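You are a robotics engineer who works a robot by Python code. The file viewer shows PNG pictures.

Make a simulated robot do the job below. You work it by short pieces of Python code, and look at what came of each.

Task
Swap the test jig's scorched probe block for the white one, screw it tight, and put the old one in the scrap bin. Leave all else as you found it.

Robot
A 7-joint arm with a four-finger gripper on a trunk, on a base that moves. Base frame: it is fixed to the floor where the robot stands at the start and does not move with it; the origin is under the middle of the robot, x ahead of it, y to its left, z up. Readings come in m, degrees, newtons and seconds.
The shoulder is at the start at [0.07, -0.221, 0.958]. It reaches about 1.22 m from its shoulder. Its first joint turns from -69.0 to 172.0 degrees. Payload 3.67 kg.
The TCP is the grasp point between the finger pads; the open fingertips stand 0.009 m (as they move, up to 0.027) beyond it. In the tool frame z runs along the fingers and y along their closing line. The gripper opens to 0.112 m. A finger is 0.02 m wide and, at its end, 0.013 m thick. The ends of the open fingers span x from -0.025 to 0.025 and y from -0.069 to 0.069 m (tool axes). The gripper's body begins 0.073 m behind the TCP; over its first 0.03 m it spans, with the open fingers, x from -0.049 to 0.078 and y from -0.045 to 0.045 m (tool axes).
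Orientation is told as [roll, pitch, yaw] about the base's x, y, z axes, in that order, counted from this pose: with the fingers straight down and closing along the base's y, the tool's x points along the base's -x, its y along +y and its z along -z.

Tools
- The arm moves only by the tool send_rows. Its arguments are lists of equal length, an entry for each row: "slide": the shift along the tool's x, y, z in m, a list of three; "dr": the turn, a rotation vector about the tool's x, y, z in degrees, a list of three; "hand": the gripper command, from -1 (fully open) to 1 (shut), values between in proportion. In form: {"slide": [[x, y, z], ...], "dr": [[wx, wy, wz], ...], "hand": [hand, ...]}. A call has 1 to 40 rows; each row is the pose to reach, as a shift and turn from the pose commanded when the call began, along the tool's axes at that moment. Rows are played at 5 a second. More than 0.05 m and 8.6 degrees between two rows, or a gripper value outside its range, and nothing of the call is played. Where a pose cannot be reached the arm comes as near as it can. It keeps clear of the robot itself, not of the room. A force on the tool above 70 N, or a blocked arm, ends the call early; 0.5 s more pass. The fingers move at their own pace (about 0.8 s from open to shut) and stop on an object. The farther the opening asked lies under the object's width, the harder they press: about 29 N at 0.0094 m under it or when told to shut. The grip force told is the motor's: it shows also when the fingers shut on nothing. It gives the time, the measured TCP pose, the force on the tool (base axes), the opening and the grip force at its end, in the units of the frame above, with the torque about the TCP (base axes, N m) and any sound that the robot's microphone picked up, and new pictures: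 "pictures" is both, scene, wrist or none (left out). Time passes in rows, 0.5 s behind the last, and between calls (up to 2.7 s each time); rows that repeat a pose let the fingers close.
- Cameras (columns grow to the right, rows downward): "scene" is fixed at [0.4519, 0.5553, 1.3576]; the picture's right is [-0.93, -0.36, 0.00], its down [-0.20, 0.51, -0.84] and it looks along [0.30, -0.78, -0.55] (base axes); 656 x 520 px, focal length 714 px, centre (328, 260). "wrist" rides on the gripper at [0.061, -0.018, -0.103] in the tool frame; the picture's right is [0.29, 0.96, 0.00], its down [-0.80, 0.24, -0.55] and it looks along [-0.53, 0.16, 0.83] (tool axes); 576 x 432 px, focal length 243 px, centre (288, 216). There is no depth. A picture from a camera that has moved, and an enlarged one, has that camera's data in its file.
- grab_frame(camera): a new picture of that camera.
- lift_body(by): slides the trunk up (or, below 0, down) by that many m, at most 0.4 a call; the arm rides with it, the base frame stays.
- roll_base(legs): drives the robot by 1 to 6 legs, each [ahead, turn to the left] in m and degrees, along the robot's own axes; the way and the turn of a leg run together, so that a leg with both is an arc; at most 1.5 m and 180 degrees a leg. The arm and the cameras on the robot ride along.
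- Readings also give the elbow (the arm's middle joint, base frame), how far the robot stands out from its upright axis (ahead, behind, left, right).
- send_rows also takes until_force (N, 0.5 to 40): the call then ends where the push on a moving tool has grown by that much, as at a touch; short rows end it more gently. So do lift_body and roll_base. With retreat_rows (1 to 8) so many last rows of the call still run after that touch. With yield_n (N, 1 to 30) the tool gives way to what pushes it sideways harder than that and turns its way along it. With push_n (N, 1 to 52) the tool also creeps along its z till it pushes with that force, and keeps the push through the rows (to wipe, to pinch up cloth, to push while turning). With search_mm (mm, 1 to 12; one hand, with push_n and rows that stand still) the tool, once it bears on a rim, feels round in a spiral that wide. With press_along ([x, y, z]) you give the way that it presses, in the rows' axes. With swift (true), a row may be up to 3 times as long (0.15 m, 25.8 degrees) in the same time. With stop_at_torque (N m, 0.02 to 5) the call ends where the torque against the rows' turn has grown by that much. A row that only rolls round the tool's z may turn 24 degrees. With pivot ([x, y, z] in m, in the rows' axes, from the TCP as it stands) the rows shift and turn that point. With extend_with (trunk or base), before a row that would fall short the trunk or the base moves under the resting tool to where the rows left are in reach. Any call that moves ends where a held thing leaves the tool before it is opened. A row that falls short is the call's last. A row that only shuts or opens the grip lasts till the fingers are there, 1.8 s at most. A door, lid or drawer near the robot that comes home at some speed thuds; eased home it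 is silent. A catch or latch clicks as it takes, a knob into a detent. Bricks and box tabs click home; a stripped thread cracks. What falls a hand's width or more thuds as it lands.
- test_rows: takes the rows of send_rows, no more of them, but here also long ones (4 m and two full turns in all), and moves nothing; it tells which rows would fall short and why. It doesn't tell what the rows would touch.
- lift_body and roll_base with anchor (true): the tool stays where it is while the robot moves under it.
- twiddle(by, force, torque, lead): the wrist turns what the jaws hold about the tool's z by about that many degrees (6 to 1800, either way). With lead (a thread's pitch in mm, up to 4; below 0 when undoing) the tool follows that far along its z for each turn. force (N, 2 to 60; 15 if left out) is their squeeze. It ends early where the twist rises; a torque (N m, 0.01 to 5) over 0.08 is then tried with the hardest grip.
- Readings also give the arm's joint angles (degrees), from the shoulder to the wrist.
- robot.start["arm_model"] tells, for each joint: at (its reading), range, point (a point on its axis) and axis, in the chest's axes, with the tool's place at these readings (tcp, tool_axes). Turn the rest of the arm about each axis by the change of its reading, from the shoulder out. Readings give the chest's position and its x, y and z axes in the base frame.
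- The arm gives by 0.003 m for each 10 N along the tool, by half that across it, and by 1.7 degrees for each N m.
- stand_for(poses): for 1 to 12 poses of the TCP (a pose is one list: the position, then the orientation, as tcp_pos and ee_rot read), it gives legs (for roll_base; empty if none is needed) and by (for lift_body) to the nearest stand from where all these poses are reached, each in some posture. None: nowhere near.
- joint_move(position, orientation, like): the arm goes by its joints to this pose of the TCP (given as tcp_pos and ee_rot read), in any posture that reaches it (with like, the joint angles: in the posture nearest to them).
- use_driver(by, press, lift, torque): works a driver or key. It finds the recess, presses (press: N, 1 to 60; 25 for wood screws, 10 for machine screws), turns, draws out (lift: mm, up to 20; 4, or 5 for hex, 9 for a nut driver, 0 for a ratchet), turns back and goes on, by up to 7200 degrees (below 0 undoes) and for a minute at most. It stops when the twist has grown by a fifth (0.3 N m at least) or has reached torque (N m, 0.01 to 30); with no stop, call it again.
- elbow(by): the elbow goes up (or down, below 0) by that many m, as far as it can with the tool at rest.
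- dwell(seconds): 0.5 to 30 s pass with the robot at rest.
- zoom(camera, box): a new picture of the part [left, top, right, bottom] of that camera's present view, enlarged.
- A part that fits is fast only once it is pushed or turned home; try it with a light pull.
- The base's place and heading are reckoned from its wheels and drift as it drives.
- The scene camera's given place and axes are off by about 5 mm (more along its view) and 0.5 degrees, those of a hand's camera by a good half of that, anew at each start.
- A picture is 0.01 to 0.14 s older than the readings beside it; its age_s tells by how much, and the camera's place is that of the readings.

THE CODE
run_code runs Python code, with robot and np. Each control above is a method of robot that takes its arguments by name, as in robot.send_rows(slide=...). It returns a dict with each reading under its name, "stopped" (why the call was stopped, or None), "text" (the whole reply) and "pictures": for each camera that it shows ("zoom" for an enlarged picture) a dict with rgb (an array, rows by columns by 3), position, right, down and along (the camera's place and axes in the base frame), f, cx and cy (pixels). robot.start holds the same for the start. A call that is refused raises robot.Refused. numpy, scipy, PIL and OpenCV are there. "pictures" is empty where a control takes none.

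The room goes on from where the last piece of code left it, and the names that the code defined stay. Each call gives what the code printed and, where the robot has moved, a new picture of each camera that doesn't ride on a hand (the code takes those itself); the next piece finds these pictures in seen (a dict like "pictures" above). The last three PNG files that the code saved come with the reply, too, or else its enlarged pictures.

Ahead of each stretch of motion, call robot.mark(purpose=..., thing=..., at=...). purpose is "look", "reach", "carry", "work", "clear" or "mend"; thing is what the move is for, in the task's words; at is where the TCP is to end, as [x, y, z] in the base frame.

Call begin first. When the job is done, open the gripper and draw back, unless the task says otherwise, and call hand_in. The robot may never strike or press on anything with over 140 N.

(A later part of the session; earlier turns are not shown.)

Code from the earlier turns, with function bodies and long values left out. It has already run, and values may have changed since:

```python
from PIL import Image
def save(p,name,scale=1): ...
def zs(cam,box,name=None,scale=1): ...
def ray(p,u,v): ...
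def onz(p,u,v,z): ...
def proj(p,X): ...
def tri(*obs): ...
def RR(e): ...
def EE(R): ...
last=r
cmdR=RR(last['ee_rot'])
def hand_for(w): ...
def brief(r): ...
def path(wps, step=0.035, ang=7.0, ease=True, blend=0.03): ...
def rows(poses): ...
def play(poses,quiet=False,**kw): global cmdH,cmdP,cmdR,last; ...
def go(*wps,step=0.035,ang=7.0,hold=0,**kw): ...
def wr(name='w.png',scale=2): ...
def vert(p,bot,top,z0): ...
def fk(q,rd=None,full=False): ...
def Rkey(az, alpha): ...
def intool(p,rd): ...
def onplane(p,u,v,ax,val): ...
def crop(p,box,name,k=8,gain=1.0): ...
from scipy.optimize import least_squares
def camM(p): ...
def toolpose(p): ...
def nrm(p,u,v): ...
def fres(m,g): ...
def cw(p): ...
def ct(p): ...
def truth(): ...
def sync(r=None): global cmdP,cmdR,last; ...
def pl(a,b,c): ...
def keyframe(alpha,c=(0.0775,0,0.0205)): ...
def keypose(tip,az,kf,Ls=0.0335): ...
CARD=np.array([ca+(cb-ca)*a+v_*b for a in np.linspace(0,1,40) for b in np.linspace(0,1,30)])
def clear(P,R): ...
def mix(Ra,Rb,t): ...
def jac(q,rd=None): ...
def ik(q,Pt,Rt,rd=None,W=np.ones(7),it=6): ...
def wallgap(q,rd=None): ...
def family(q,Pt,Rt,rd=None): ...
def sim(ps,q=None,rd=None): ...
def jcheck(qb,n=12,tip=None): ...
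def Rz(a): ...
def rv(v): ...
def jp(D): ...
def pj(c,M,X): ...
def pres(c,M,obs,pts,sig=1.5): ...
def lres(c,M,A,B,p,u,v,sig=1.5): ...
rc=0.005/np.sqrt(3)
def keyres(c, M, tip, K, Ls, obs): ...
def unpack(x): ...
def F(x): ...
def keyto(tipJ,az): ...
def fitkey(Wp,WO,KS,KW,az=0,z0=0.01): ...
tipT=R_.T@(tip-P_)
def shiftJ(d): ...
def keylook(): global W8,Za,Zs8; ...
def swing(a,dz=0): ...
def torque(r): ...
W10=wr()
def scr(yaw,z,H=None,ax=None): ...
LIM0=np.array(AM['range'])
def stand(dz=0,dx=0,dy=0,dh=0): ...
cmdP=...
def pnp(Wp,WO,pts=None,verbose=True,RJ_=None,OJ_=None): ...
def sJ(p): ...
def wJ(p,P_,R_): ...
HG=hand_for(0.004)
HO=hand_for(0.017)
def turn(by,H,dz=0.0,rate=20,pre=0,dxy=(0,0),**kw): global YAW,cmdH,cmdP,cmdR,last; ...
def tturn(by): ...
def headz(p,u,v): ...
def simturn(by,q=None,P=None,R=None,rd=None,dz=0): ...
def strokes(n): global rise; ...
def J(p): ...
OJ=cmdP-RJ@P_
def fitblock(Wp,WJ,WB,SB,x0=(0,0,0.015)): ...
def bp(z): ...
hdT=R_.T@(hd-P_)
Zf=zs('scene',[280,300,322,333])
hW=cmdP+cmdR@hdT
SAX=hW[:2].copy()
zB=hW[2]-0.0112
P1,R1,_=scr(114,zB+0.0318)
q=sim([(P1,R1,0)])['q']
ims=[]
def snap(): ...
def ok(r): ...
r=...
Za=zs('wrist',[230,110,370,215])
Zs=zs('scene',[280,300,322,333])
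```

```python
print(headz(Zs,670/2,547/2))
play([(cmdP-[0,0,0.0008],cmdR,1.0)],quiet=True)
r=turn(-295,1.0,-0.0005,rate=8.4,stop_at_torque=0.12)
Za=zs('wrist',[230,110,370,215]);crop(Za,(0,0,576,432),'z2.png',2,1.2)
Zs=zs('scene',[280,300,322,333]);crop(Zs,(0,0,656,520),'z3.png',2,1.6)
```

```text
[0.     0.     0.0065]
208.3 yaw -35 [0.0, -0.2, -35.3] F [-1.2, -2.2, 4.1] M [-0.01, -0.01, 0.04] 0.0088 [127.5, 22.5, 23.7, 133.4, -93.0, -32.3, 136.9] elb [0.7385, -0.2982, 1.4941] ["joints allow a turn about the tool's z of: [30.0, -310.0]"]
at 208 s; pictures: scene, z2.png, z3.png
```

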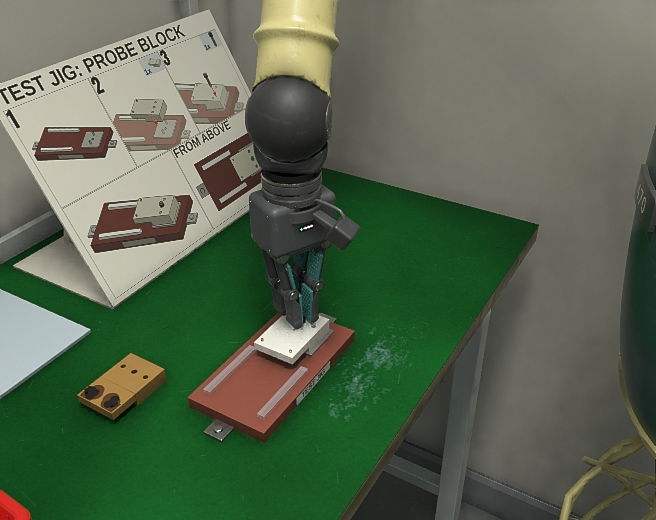

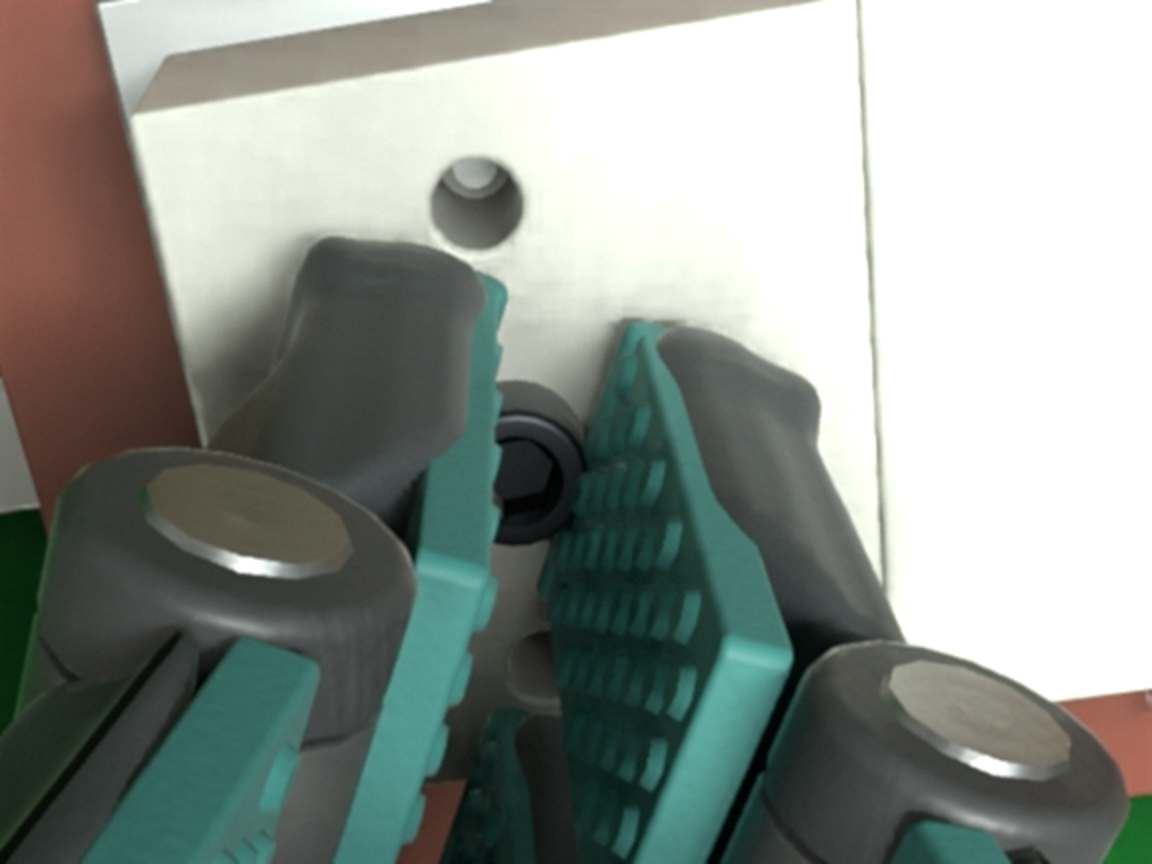

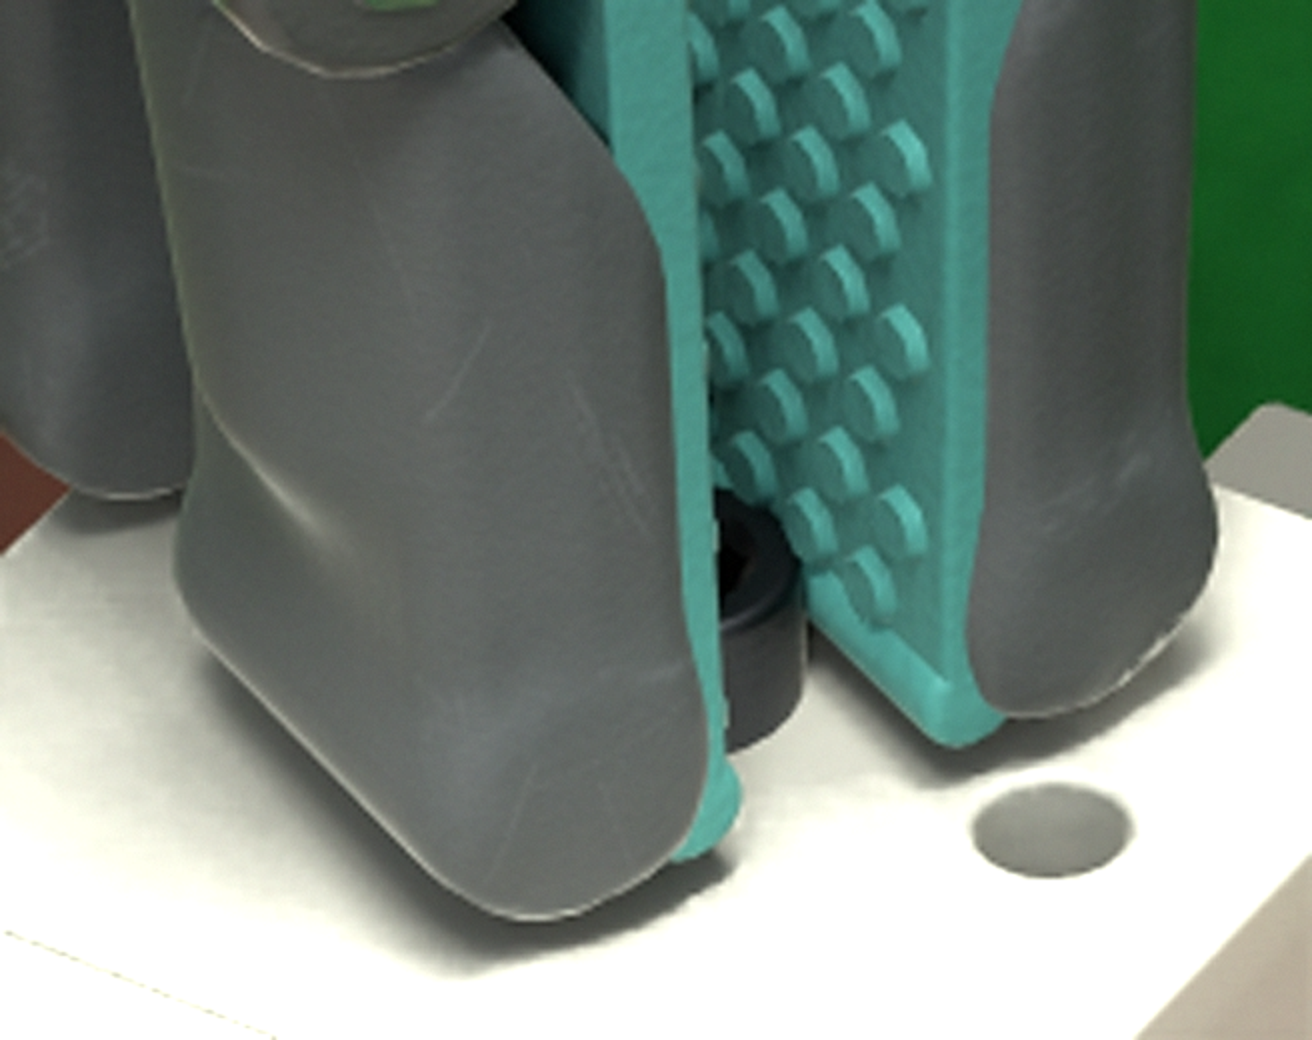

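```python
r=turn(149,HO,0.0004,rate=24,pre=1,swift=True)
Za=zs('wrist',[230,110,370,215]);crop(Za,(0,0,576,432),'z2.png',2,1.2)
Zs=zs('scene',[286,308,316,332]);crop(Zs,(0,0,656,520),'z3.png',2,1.8)
```

```text
211.2 yaw 114 [0.1, 0.1, 114.3] F [0.4, -0.7, 0.3] M [-0.02, 0.02, -0.02] 0.0166 [128.6, 16.4, 23.0, 134.4, -93.3, -27.9, -7.5] elb [0.7366, -0.2429, 1.5098] ["joints allow a turn about the tool's z of: [180.0, -160.0]"]
at 211 s; pictures: scene, z2.png, z3.png
```

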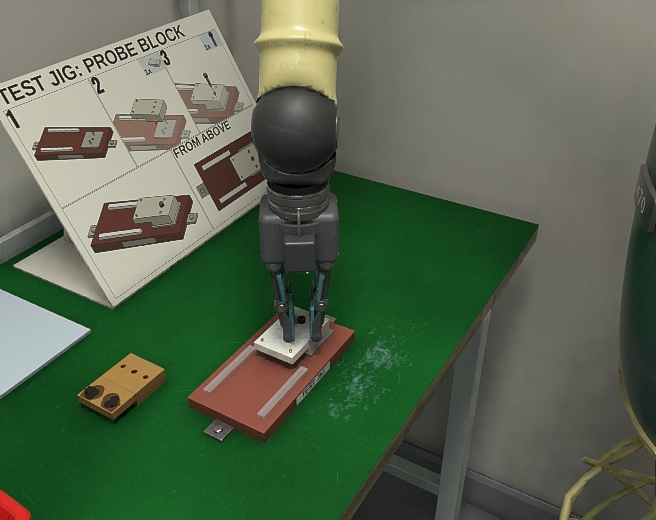

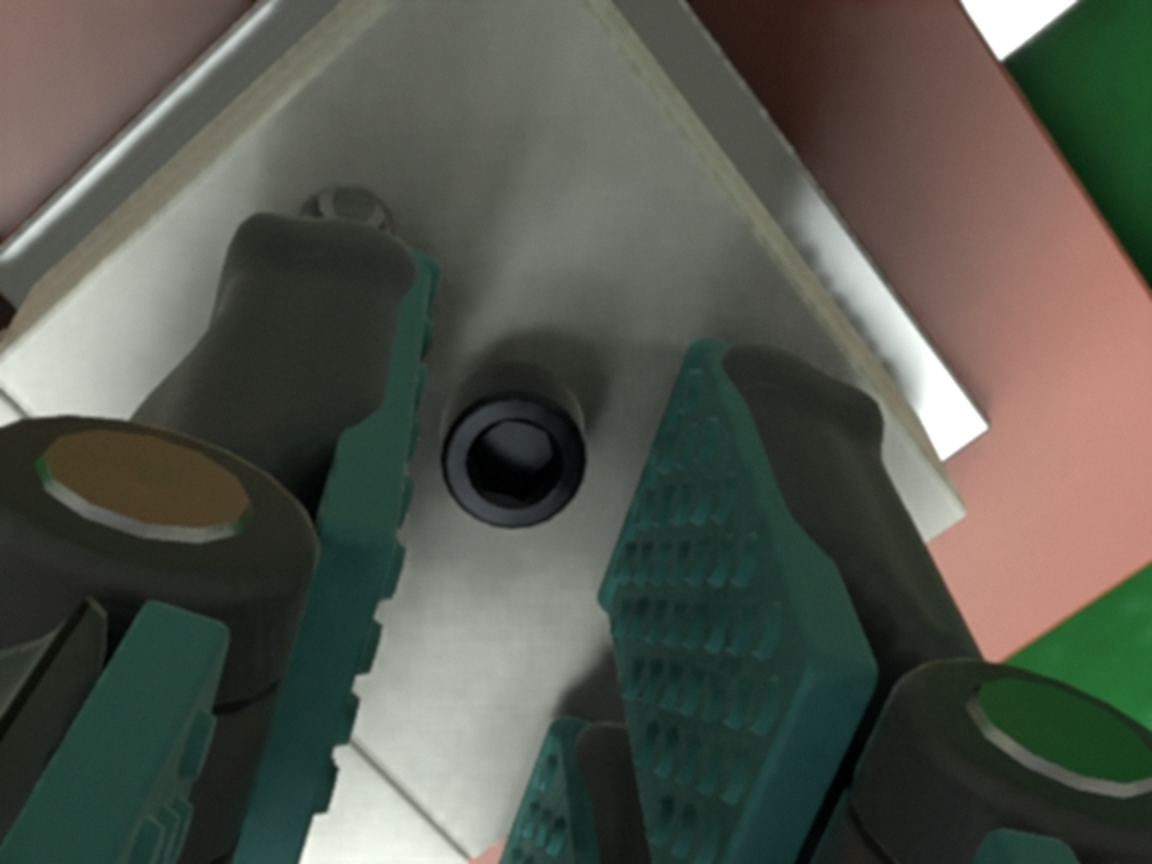

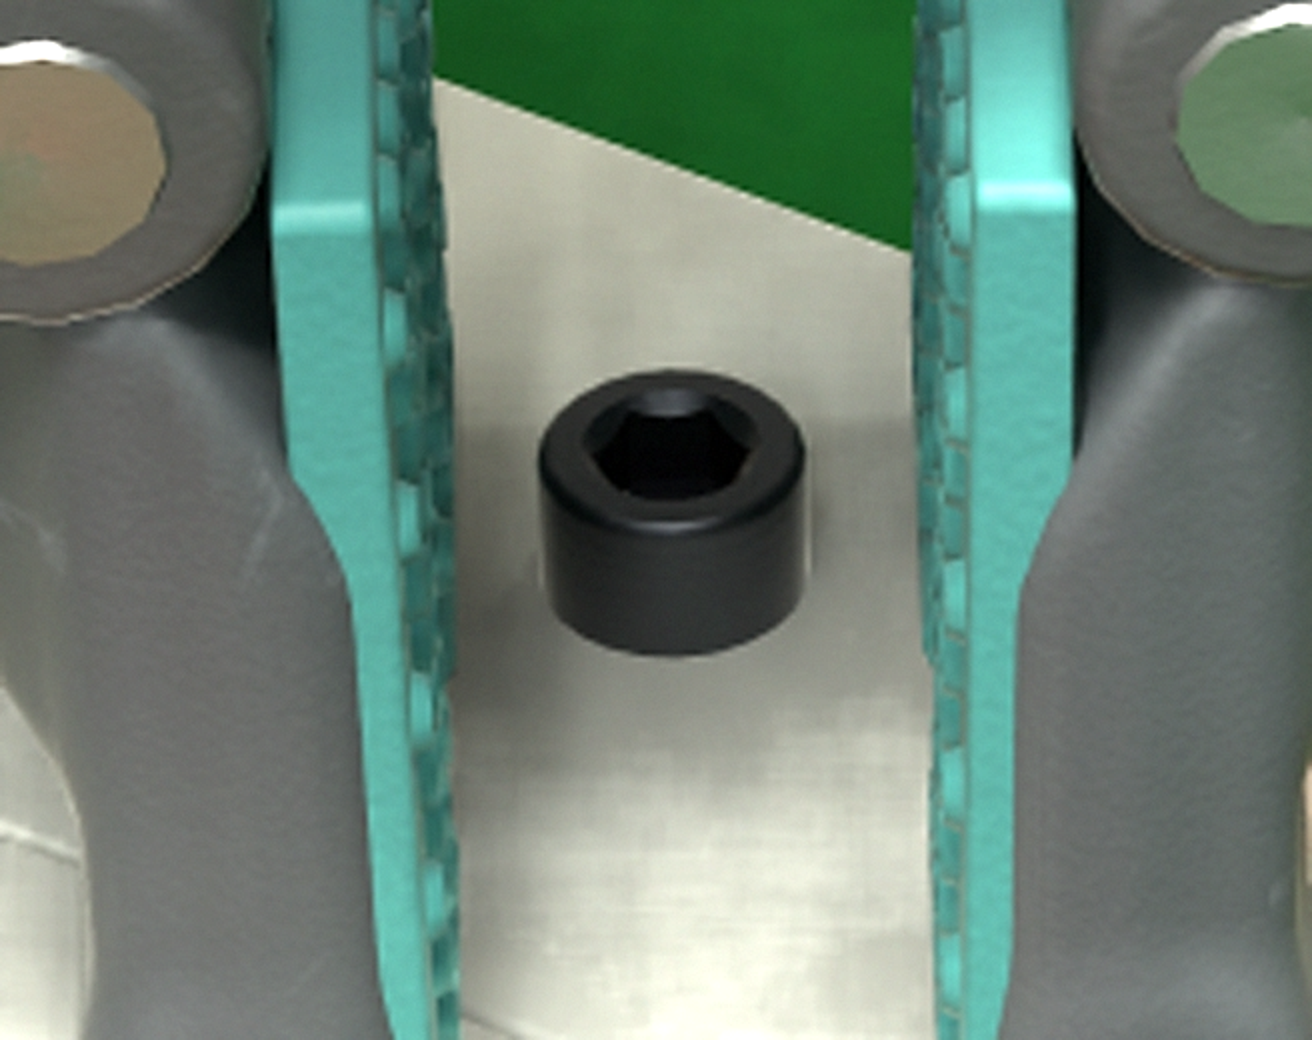

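```python
print(headz(Zf,670/2,463/2),headz(Zs,672/2,370/2))
play([(cmdP-[0,0,0.0006],cmdR,1.0)],quiet=True)
r=turn(-40,1.0,0,rate=6,stop_at_torque=0.15)
r=robot.dwell(seconds=0.5);print(r['text'])
Za=zs('wrist',[230,110,370,215]);crop(Za,(0,0,576,432),'z2.png',2,1.2)
robot.mark(purpose='clear',thing='screw',at=list(cmdP+[0.02,0.01,0.045]))
play([(cmdP,cmdR,HO)],quiet=True)
go((cmdP+[0,0,0.015],None,None),(cmdP+[0.03,0.015,0.05],None,None),step=0.025,quiet=True)
Zs=zs('scene',[286,308,316,332]);crop(Zs,(0,0,656,520),'z3.png',2,1.8)
```

```text
[-0.     -0.      0.0105] [-0.0001 -0.      0.0096]
213.8 yaw 74 [-0.2, 0.2, 74.0] F [4.6, -0.3, 0.2] M [0.04, -0.08, 0.11] 0.0086 [127.7, 18.1, 24.1, 133.3, -92.3, -30.1, 30.6] elb [0.7392, -0.2592, 1.5051] ["joints allow a turn about the tool's z of: [140.0, -200.0]"]
time_s: 214.3
tcp_pos: [0.717, -0.0197, 0.8648]
ee_rot: [-0.2, 0.2, 73.9]
ft_force: [4.0, 0.3, 1.3]
mean force: [3.79, 0.42, 0.95]
wrist_torque: [-0.03, -0.07, 0.08]
opening: 0.0086
grip_force: 29.0
joint angles: [127.7, 18.1, 24.1, 133.3, -92.3, -30.1, 30.7]
elbow: [0.7392, -0.2592, 1.5051]
trunk travel left (down, up): [-0.672, 0.168]
robot x, y, heading: [0.1965, 0.018, 10.8]
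stands out: [0.575, 0.28, 0.3, 0.455]
chest position: [0.1971, 0.0161, 1.2238]
chest axes: [[0.9837, 0.1797, -0.0004], [-0.1797, 0.9837, 0.0003], [0.0004, -0.0002, 1.0]]
stops so far: 1
at 217 s; pictures: scene, z2.png, z3.png
```

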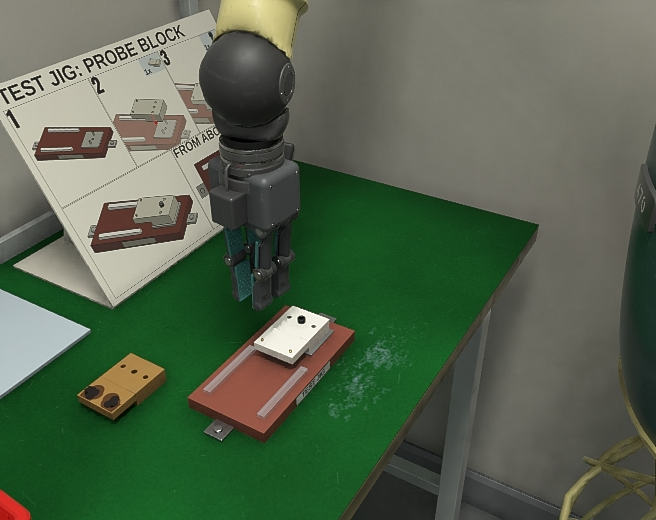

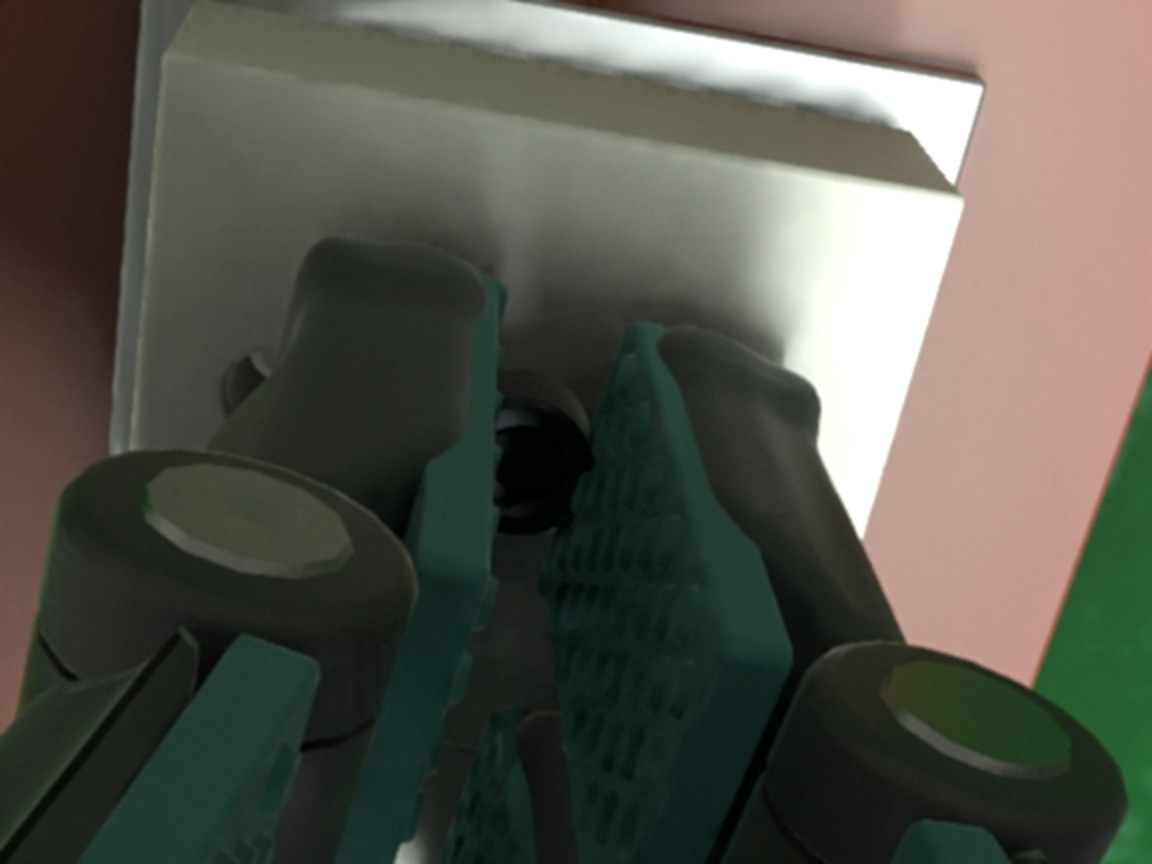

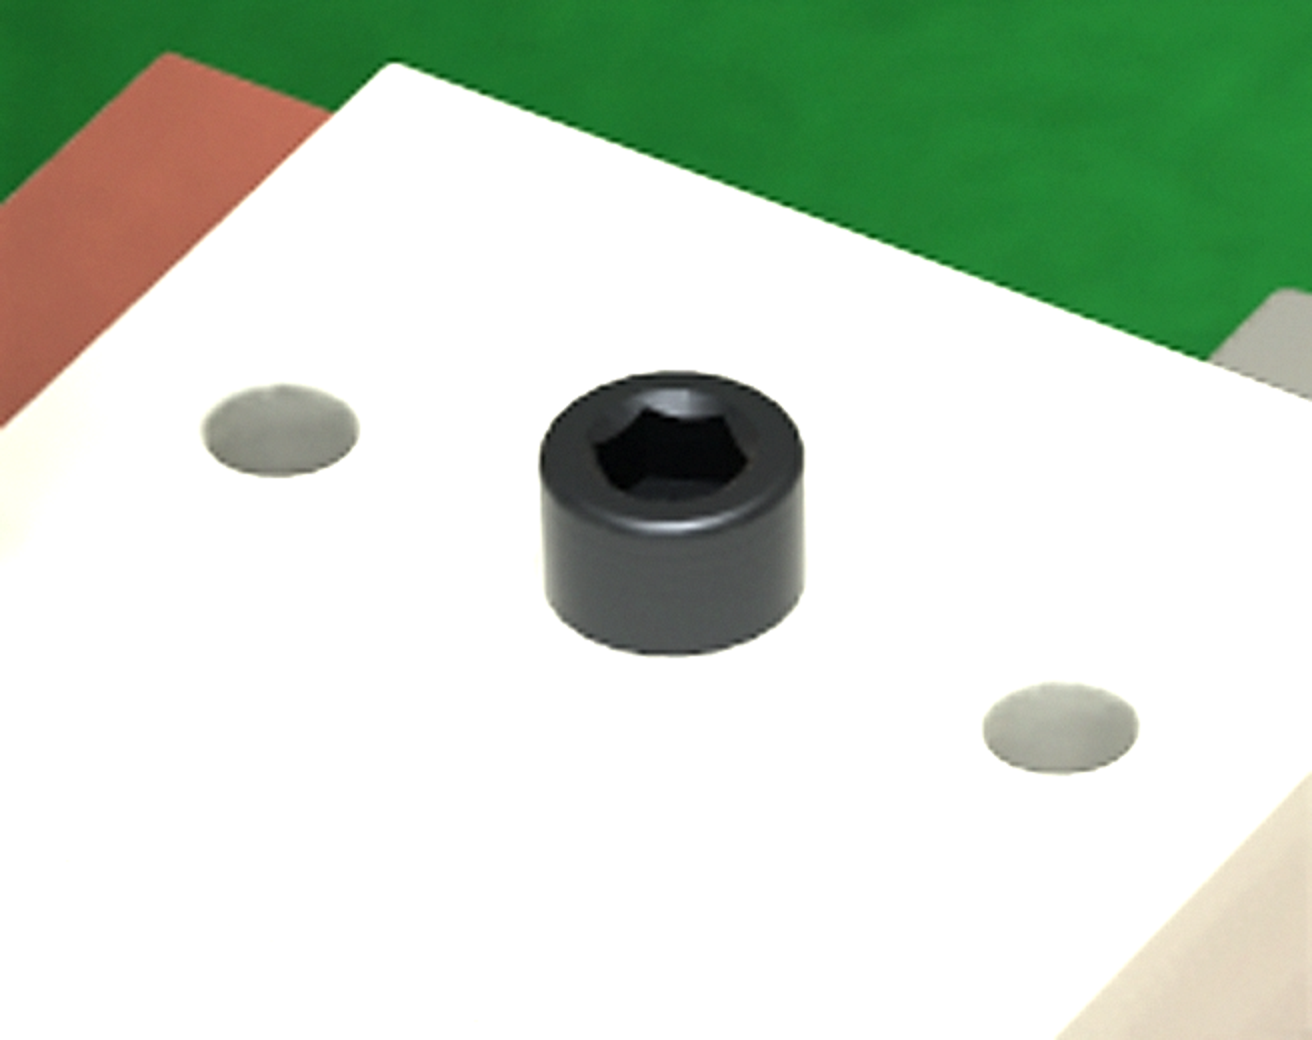

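```python
def hexaz(p,cs_):
    X=np.array([onz(sJ(p),u/2,v/2,0.0057) for u,v in cs_])
    s=least_squares(lambda x:np.concatenate([(lambda k:Xi[:2]-x[:2]-x[3]*np.array([np.cos(x[2]+k*np.pi/3),np.sin(x[2]+k*np.pi/3)]))(np.round((np.arctan2(Xi[1],Xi[0])-a0)/(np.pi/3))) for Xi in X])*1e3,[0,0,(a0:=np.arctan2(X[0,1],X[0,0])),0.003])
    return np.degrees(s.x[2])%60,s.x[[0,1,3]],s.cost
print(hexaz(Zs,[(650,407),(725,417),(749,461),(594,444)]),hexaz(Zs,[(675,405),(741,428),(608,426)]))
# key on its rest, from the picture after putting it back
w=cw(W10);Ek=onz(w,561/2,357/2,0.8165);Mk=onz(w,636/2,120/2,0.8155);print(Ek,Mk,np.degrees(np.arctan2(*(Ek-Mk)[1::-1])),onz(w,908/2,218/2,0.8225))
lk=(Ek-Mk);lk[2]=0;lk/=np.linalg.norm(lk);azk=np.degrees(np.arctan2(lk[1],lk[0]))
Rk=Rkey(azk,16);Kc=Ek-lk*0.0155;Kc[2]=0.815
Pk=Kc-Rk[:,2]*0.019-Rk[:,1]*0.001;Ppre=Pk-Rk[:,2]*0.06;print(Pk)
LIM=LIM0+np.array([5,-5])
qb,e=ik([116,-12,10,74,-25,-32,-35],Ppre,Rk,it=30);print(qb,e)
print(jcheck(qb,tip=np.array([0,0,0.028])))
Pt,Rt=keyto([0,0,0.025],20)
sv=(cmdP,cmdR);cmdP,cmdR=Ppre,Rk
ps=path([([0.95,0.14,0.94],mix(cmdR,Rt,0.35),None),(Pt+[0.03,0.04,0.03],mix(cmdR,Rt,0.9),None),(Pt,Rt,None)],0.035,7);cmdP,cmdR=sv
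s_=sim(ps,qb);print(s_)
print(sim([(*keyto([0,0,0.003],a),1) for a in range(20,-21,-5)],s_['q']))
```

```text
(np.float64(19.88224825098601), array([ 0.    , -0.    ,  0.0029]), np.float64(0.00574625171609862)) (np.float64(59.4497824336661), array([ 0.0001, -0.0001,  0.0028]), np.float64(0.004532551845384684))
[1.1271 0.1829 0.8165] [1.1142 0.102  0.8155] 80.95638325805 [1.0334 0.1149 0.8225]
[1.1204 0.1683 0.8335]
[118.5962 -12.1351  10.6702  75.8262 -25.0352 -31.207  -35.0343] 1.0155171067401489e-06
[[ 0.7476 -0.005   0.9134  0.1937  0.226   0.8784  0.7476 -0.0052  0.8854]
 [ 0.7825 -0.0013  0.9019  0.2214  0.1905  0.8669  0.7826 -0.0024  0.8739]
 [ 0.8174  0.0036  0.8919  0.2491  0.1562  0.8569  0.8177  0.0019  0.864 ]
 [ 0.8523  0.0103  0.8836  0.2766  0.1243  0.8486  0.853   0.0079  0.8557]
 [ 0.8872  0.019   0.8772  0.304   0.0962  0.8422  0.8882  0.0162  0.8493]
 [ 0.9217  0.0302  0.8727  0.3311  0.0751  0.8377  0.9234  0.0272  0.8449]
 [ 0.9557  0.0444  0.8702  0.3579  0.0659  0.8353  0.9581  0.0412  0.8425]
 [ 0.9889  0.0618  0.87    0.3843  0.0647  0.835   0.9921  0.0587  0.8423]
 [ 1.0208  0.0829  0.8719  0.4102  0.0639  0.837   1.025   0.08    0.8444]
 [ 1.051   0.1079  0.8761  0.4355  0.0715  0.8412  1.0563  0.1054  0.8487]
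 [ 1.079   0.1372  0.8825  0.4602  0.0922  0.8477  1.0854  0.1352  0.8553]
 [ 1.1041  0.1709  0.8912  0.4841  0.1219  0.8564  1.1117  0.1697  0.8643]]
{'q': array([111.,  58.,  33., 119.,   9., -29., -36.]), 'wall': -0.094, 'margin': array([ 38.,   7., 109.,  20., 135.,  79., 131.]), 'err': np.float64(0.0), 'card': np.float64(0.109), 'dq': np.float64(5.5)}
{'q': array([ 45.,  80.,  99., 135.,   5.,  12., -33.]), 'wall': -0.227, 'margin': array([ 57.,  62.,  43.,   4., 138.,  81., 119.]), 'err': np.float64(0.0002), 'card': np.float64(0.108), 'dq': np.float64(21.0)}
at 217 s; pictures: none, as the robot has not moved
```

```python
CARD=CARD+np.array([-0.007,0.021,0]) if 'CARDFIX' not in globals() else CARD;CARDFIX=1
psOut=path([(cmdP+[0.06,0.05,0.01],None,None),(Ppre+[-0.03,0,0.03],Rk,hand_for(0.0128)),(Pk-Rk[:,2]*0.018,Rk,None)],0.035,7)
s_=sim(psOut);print(s_,robot.test_rows(**rows(psOut))['text']);qk=s_['q']
def jcheck2(qa,qb,tip,n=12):
    out=[]
    for t in np.linspace(0,1,n):
        q=qa+(qb-qa)*t;P,R=fk(q);out.append([*P,wallgap(q),*clear(P,R),*(P+R@tip),np.linalg.norm(CARD-(P+R@tip),axis=1).min()])
    return np.array(out)
for mid in ([1.08,0.17,0.93],[0.98,0.17,0.95],[0.92,0.15,0.95]):
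    sv=(cmdP,cmdR);cmdP,cmdR=Pk,Rk
    qa=sim(path([(mid,Rk,None)]),qk)['q'];cmdP,cmdR=sv
    qb,e=ik([120,-4,-16,118,78,-85,-85],Pt+[0,0,0.03],Rt,it=30)
    o=jcheck2(qa,qb,tipT);print(qa,np.round(qb),o.min(0))
print(o)
print(sim([(*keyto([0,0,z],20),1) for z in (0.04,0.02)]+[(*keyto([0,0,0.003],a),1) for a in range(20,-21,-5)],qb))
```

```text
{'q': array([107.,   5.,  37.,  72., -70., -46., -13.]), 'wall': 0.193, 'margin': array([ 34.,  23., 104.,  10.,  82.,  63., 151.]), 'err': np.float64(0.0001), 'card': np.float64(0.099), 'dq': np.float64(4.9)} every row is in reach
[115.   7.  38.  81. -69. -48. -10.] [123.  -2. -19. 121.  82. -82. -89.] [ 0.7316 -0.0352  0.8494  0.3436  0.0551  0.8153  0.6635 -0.0737  0.8323
  0.0316]
[123.   6.  36.  97. -72. -44.   3.] [123.  -2. -19. 121.  82. -82. -89.] [ 0.6988 -0.0352  0.8732  0.3406  0.0972  0.8392  0.6324 -0.0996  0.8654
  0.0795]
[127.   6.  35. 107. -76. -41.  11.] [123.  -2. -19. 121.  82. -82. -89.] [ 0.6723 -0.0384  0.8826  0.3337  0.1158  0.8482  0.6111 -0.1217  0.8794
  0.1211]
[[ 0.9119  0.15    0.9453  0.3337  0.1771  0.9105  0.9363  0.0677  0.9228
   0.1252]
 [ 0.8733  0.0883  0.9114  0.3387  0.1415  0.8765  0.8868  0.0018  0.8964
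   0.1211]
 [ 0.8281  0.0361  0.891   0.3436  0.1441  0.8562  0.8313 -0.0522  0.8827
   0.1544]
 [ 0.781  -0.0031  0.8826  0.3482  0.1546  0.8482  0.7738 -0.0915  0.8794
   0.1975]
 [ 0.7374 -0.0278  0.8834  0.3528  0.1489  0.8495  0.719  -0.1146  0.8835
   0.2456]
 [ 0.7021 -0.0384  0.8902  0.3572  0.1354  0.8568  0.6714 -0.1217  0.8915
   0.2915]
 [ 0.6795 -0.0375  0.8993  0.3614  0.126   0.8664  0.6353 -0.1145  0.9
   0.3292]
 [ 0.6723 -0.0294  0.9082  0.3656  0.1197  0.8757  0.6142 -0.0965  0.906
   0.3537]
 [ 0.6817 -0.0196  0.9152  0.3698  0.1162  0.8829  0.6111 -0.0728  0.9076
   0.361 ]
 [ 0.7071 -0.014   0.92    0.3739  0.1158  0.8879  0.6274 -0.0497  0.9042
   0.3485]
 [ 0.7458 -0.0178  0.924   0.378   0.1184  0.8919  0.6628 -0.0338  0.8969
   0.3156]
 [ 0.7936 -0.0352  0.9296  0.382   0.1239  0.8975  0.715  -0.0319  0.8886
   0.2645]]
{'q': array([ 118.,    9.,  -15.,  135.,  118.,  -80., -102.]), 'wall': 0.291, 'margin': array([ 44.,  16., 124.,   4.,  41.,  28.,  65.]), 'err': np.float64(0.0), 'card': np.float64(0.099), 'dq': np.float64(4.8)}
at 217 s; pictures: scene
```

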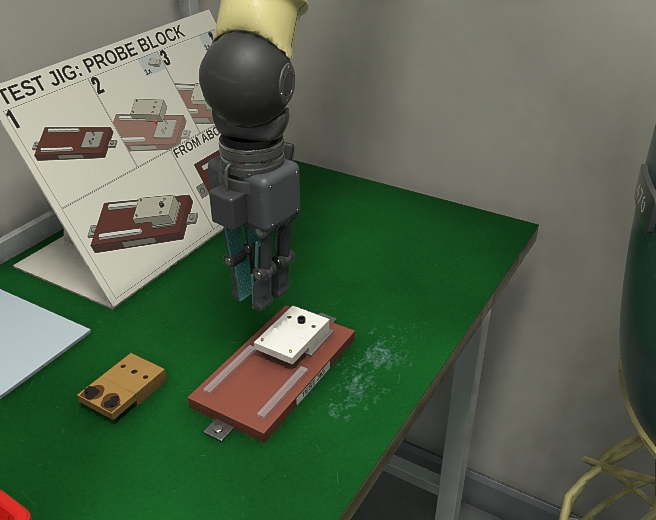

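```python
robot.mark(purpose='reach',thing='hex key',at=list(Pk))
play(psOut);print(last['elbow'])
W20=wr(None);Za=zs('wrist',[220,0,576,267],'z1.png',2)
Zz=zs('wrist',[230,110,370,215]);crop(Zz,(0,0,576,432),'z2.png',2,1.5)
```

```text
{'time_s': 220.2, 'tcp_pos': [1.1165, 0.1702, 0.85], 'ee_rot': [-15.9, 0.2, 80.9], 'ft_force': [0.3, -0.3, -1.3], 'wrist_torque': [0.03, 0.01, -0.02], 'opening': 0.0141, 'grip_force': 0.1, 'joint angles': [106.6, 5.2, 37.3, 72.3, -70.5, -46.1, -12.7], 'stopped': None}
  > joints allow a turn about the tool's z of: [220.0, -160.0]
  > stops so far: 1
[0.8082, -0.12, 1.3461]
at 220 s; pictures: scene, z1.png, z2.png
```

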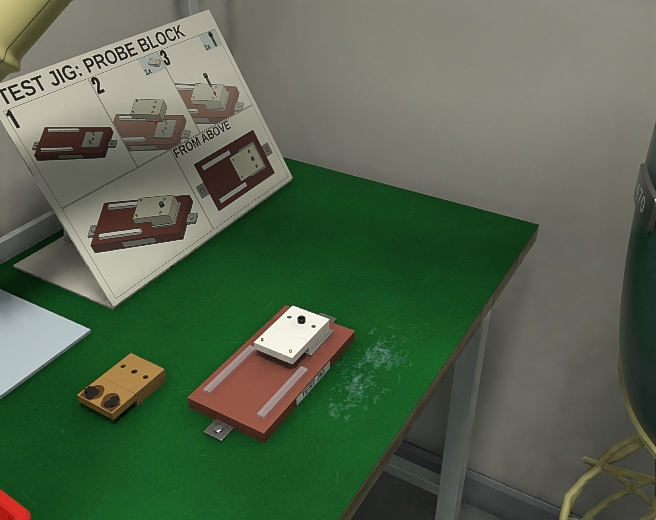

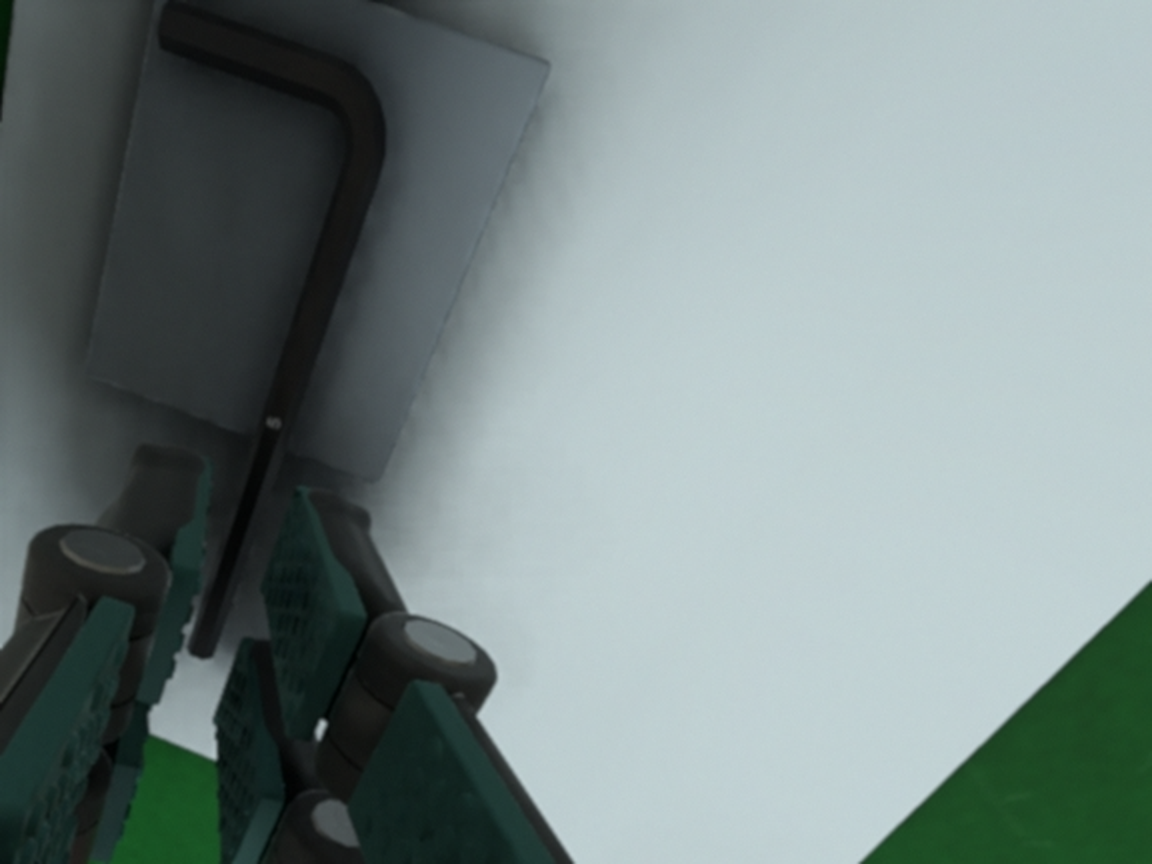

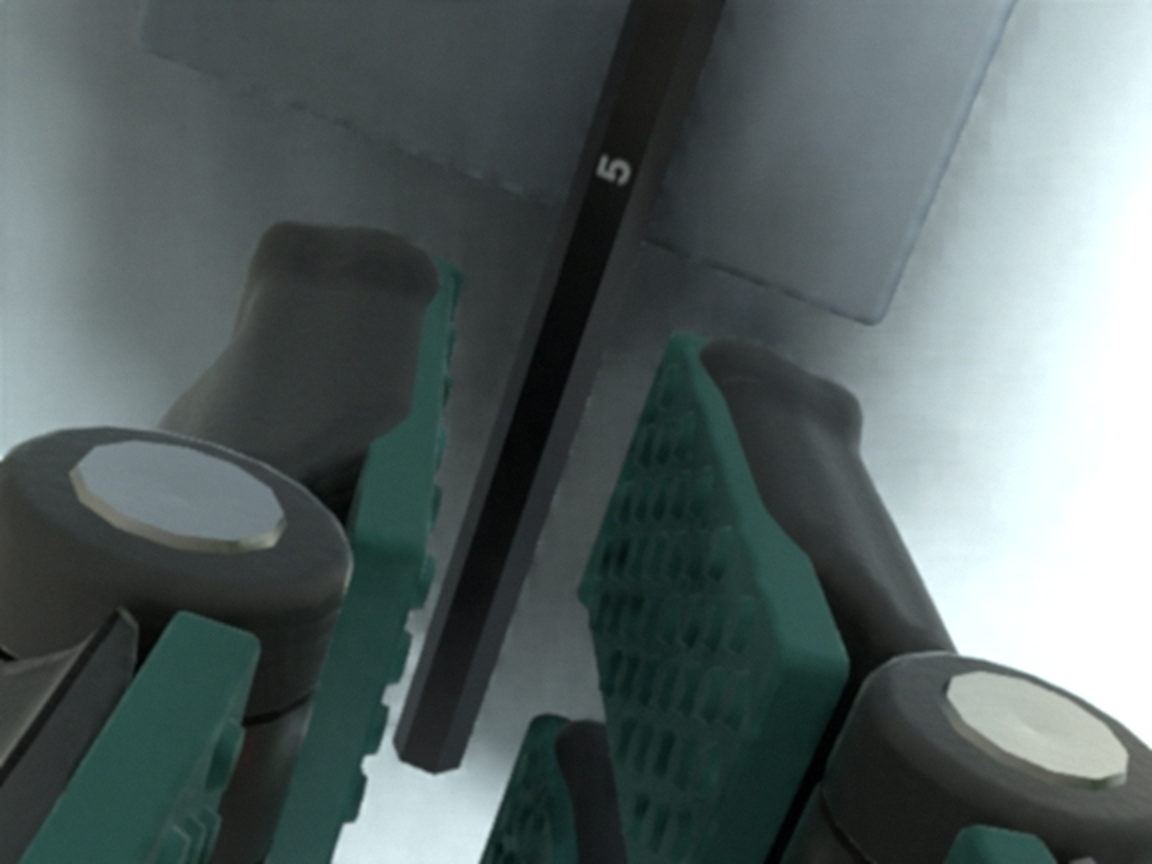

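```python
P,R=toolpose(W20)
for z in (0.812,0.815,0.818):
    En=onz(cw(Zz),417/2,766/2,z+0.0025);a_,b_=onz(cw(Za),165/2,50/2,z),onz(cw(Za),325/2,108/2,z)
    print(z,pl(a_,b_,En)+rc,R.T@(En-[0,0,0.0025]-P),R.T@(onz(cw(Zz),614/2,170/2,z+0.0025)-[0,0,0.0025]-P),R.T@(onz(cw(Zz),876/2,324/2,z-0.0025)-P))
z=0.815
ky=(R.T@(onz(cw(Zz),614/2,170/2,z+0.0025)-[0,0,0.0025]-P))[1];ex=(R.T@(onz(cw(Zz),876/2,324/2,z-0.0025)-P))[0]
P0=cmdP+cmdR@np.array([ex-0.027,ky-0.0026,0.006])
r=go((P0,None,None),(P0+cmdR[:,2]*0.017,None,None),step=0.003,until_force=3)
Zz=zs('wrist',[230,110,370,215]);crop(Zz,(0,0,576,432),'z1.png',2,2)
print(cmdP)
if r['stopped'] and cmdP[2]<0.838:
    Pg=cmdP+cmdR[:,1]*0.002+cmdR[:,2]*0.0005
    KEYGRASP2=(Pg.copy(),cmdR.copy())
    r=play([(Pg,cmdR,1.0)]*3)
    robot.mark(purpose='carry',thing='hex key',at=list(Pt))
    ps=path([(Pg+[0,0,0.015],None,None),(Pg+[-0.025,0,0.06],None,None),([0.98,0.17,0.96],None,None)],0.03);print(sim(ps))
    if 0.004<r['opening']<0.007: play(ps)
    Za=zs('wrist',[200,0,480,230],'z2.png',2)
    Zk=zs('wrist',[255,0,351,72]);crop(Zk,(0,0,576,432),'z3.png',2,1.6)
```

```text
0.812 0.09497813823132592 [-0.0178  0.0023  0.0388] [0.0309 0.0024 0.039 ] [0.0264 0.0226 0.0358]
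0.815 0.09298986116587081 [-0.016   0.0018  0.0358] [0.0316 0.0019 0.036 ] [0.0272 0.0217 0.0329]
0.818 0.09100161791882729 [-0.0143  0.0014  0.0328] [0.0323 0.0015 0.033 ] [0.0279 0.0209 0.03  ]
{'time_s': 222.3, 'tcp_pos': [1.1202, 0.1684, 0.8358], 'ee_rot': [-16.0, 0.2, 80.9], 'ft_force': [-1.2, -0.6, 0.1], 'wrist_torque': [0.06, 0.05, 0.01], 'opening': 0.0141, 'grip_force': 0.3, 'joint angles': [105.4, 4.9, 36.7, 71.1, -70.4, -45.3, -13.1], 'stopped': "stopped in row 8: the force on the tool changed by as much as was asked; the commanded pose now lies on the row's line, as far along as the tool got"}
  > joints allow a turn about the tool's z of: [220.0, -160.0]
  > stops so far: 1
  > stopped in row 8: the force on the tool changed by as much as was asked; the commanded pose now lies on the row's line, as far along as the tool got
[1.121  0.1674 0.8358]
{'time_s': 222.9, 'tcp_pos': [1.1184, 0.1694, 0.8356], 'ee_rot': [-16.2, 0.3, 80.9], 'ft_force': [1.3, 0.3, 1.4], 'wrist_torque': [-0.08, -0.03, 0.03], 'opening': 0.0058, 'grip_force': 27.8, 'joint angles': [105.6, 4.7, 36.5, 71.6, -70.6, -45.1, -12.6], 'stopped': None}
  > mean force: [0.03, -0.05, 0.92]
  > joints allow a turn about the tool's z of: [220.0, -160.0]
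  > stops so far: 1
{'q': array([124.,   6.,  37.,  97., -72., -45.,   2.]), 'wall': 0.336, 'margin': array([ 41.,  23., 105.,  42.,  87.,  63., 154.]), 'err': np.float64(0.0001), 'card': np.float64(0.098), 'dq': np.float64(4.4)}
{'time_s': 225.1, 'tcp_pos': [0.978, 0.1722, 0.9593], 'ee_rot': [-16.0, 0.1, 80.9], 'ft_force': [-0.2, -0.2, 0.5], 'wrist_torque': [-0.02, 0.01, 0.0], 'opening': 0.0052, 'grip_force': 27.5, 'joint angles': [123.7, 6.4, 36.9, 97.1, -71.9, -44.6, 2.3], 'stopped': None}
  > joints allow a turn about the tool's z of: [180.0, -170.0]
  > stops so far: 1
at 225 s; pictures: scene, z1.png, z2.png, z3.png
```

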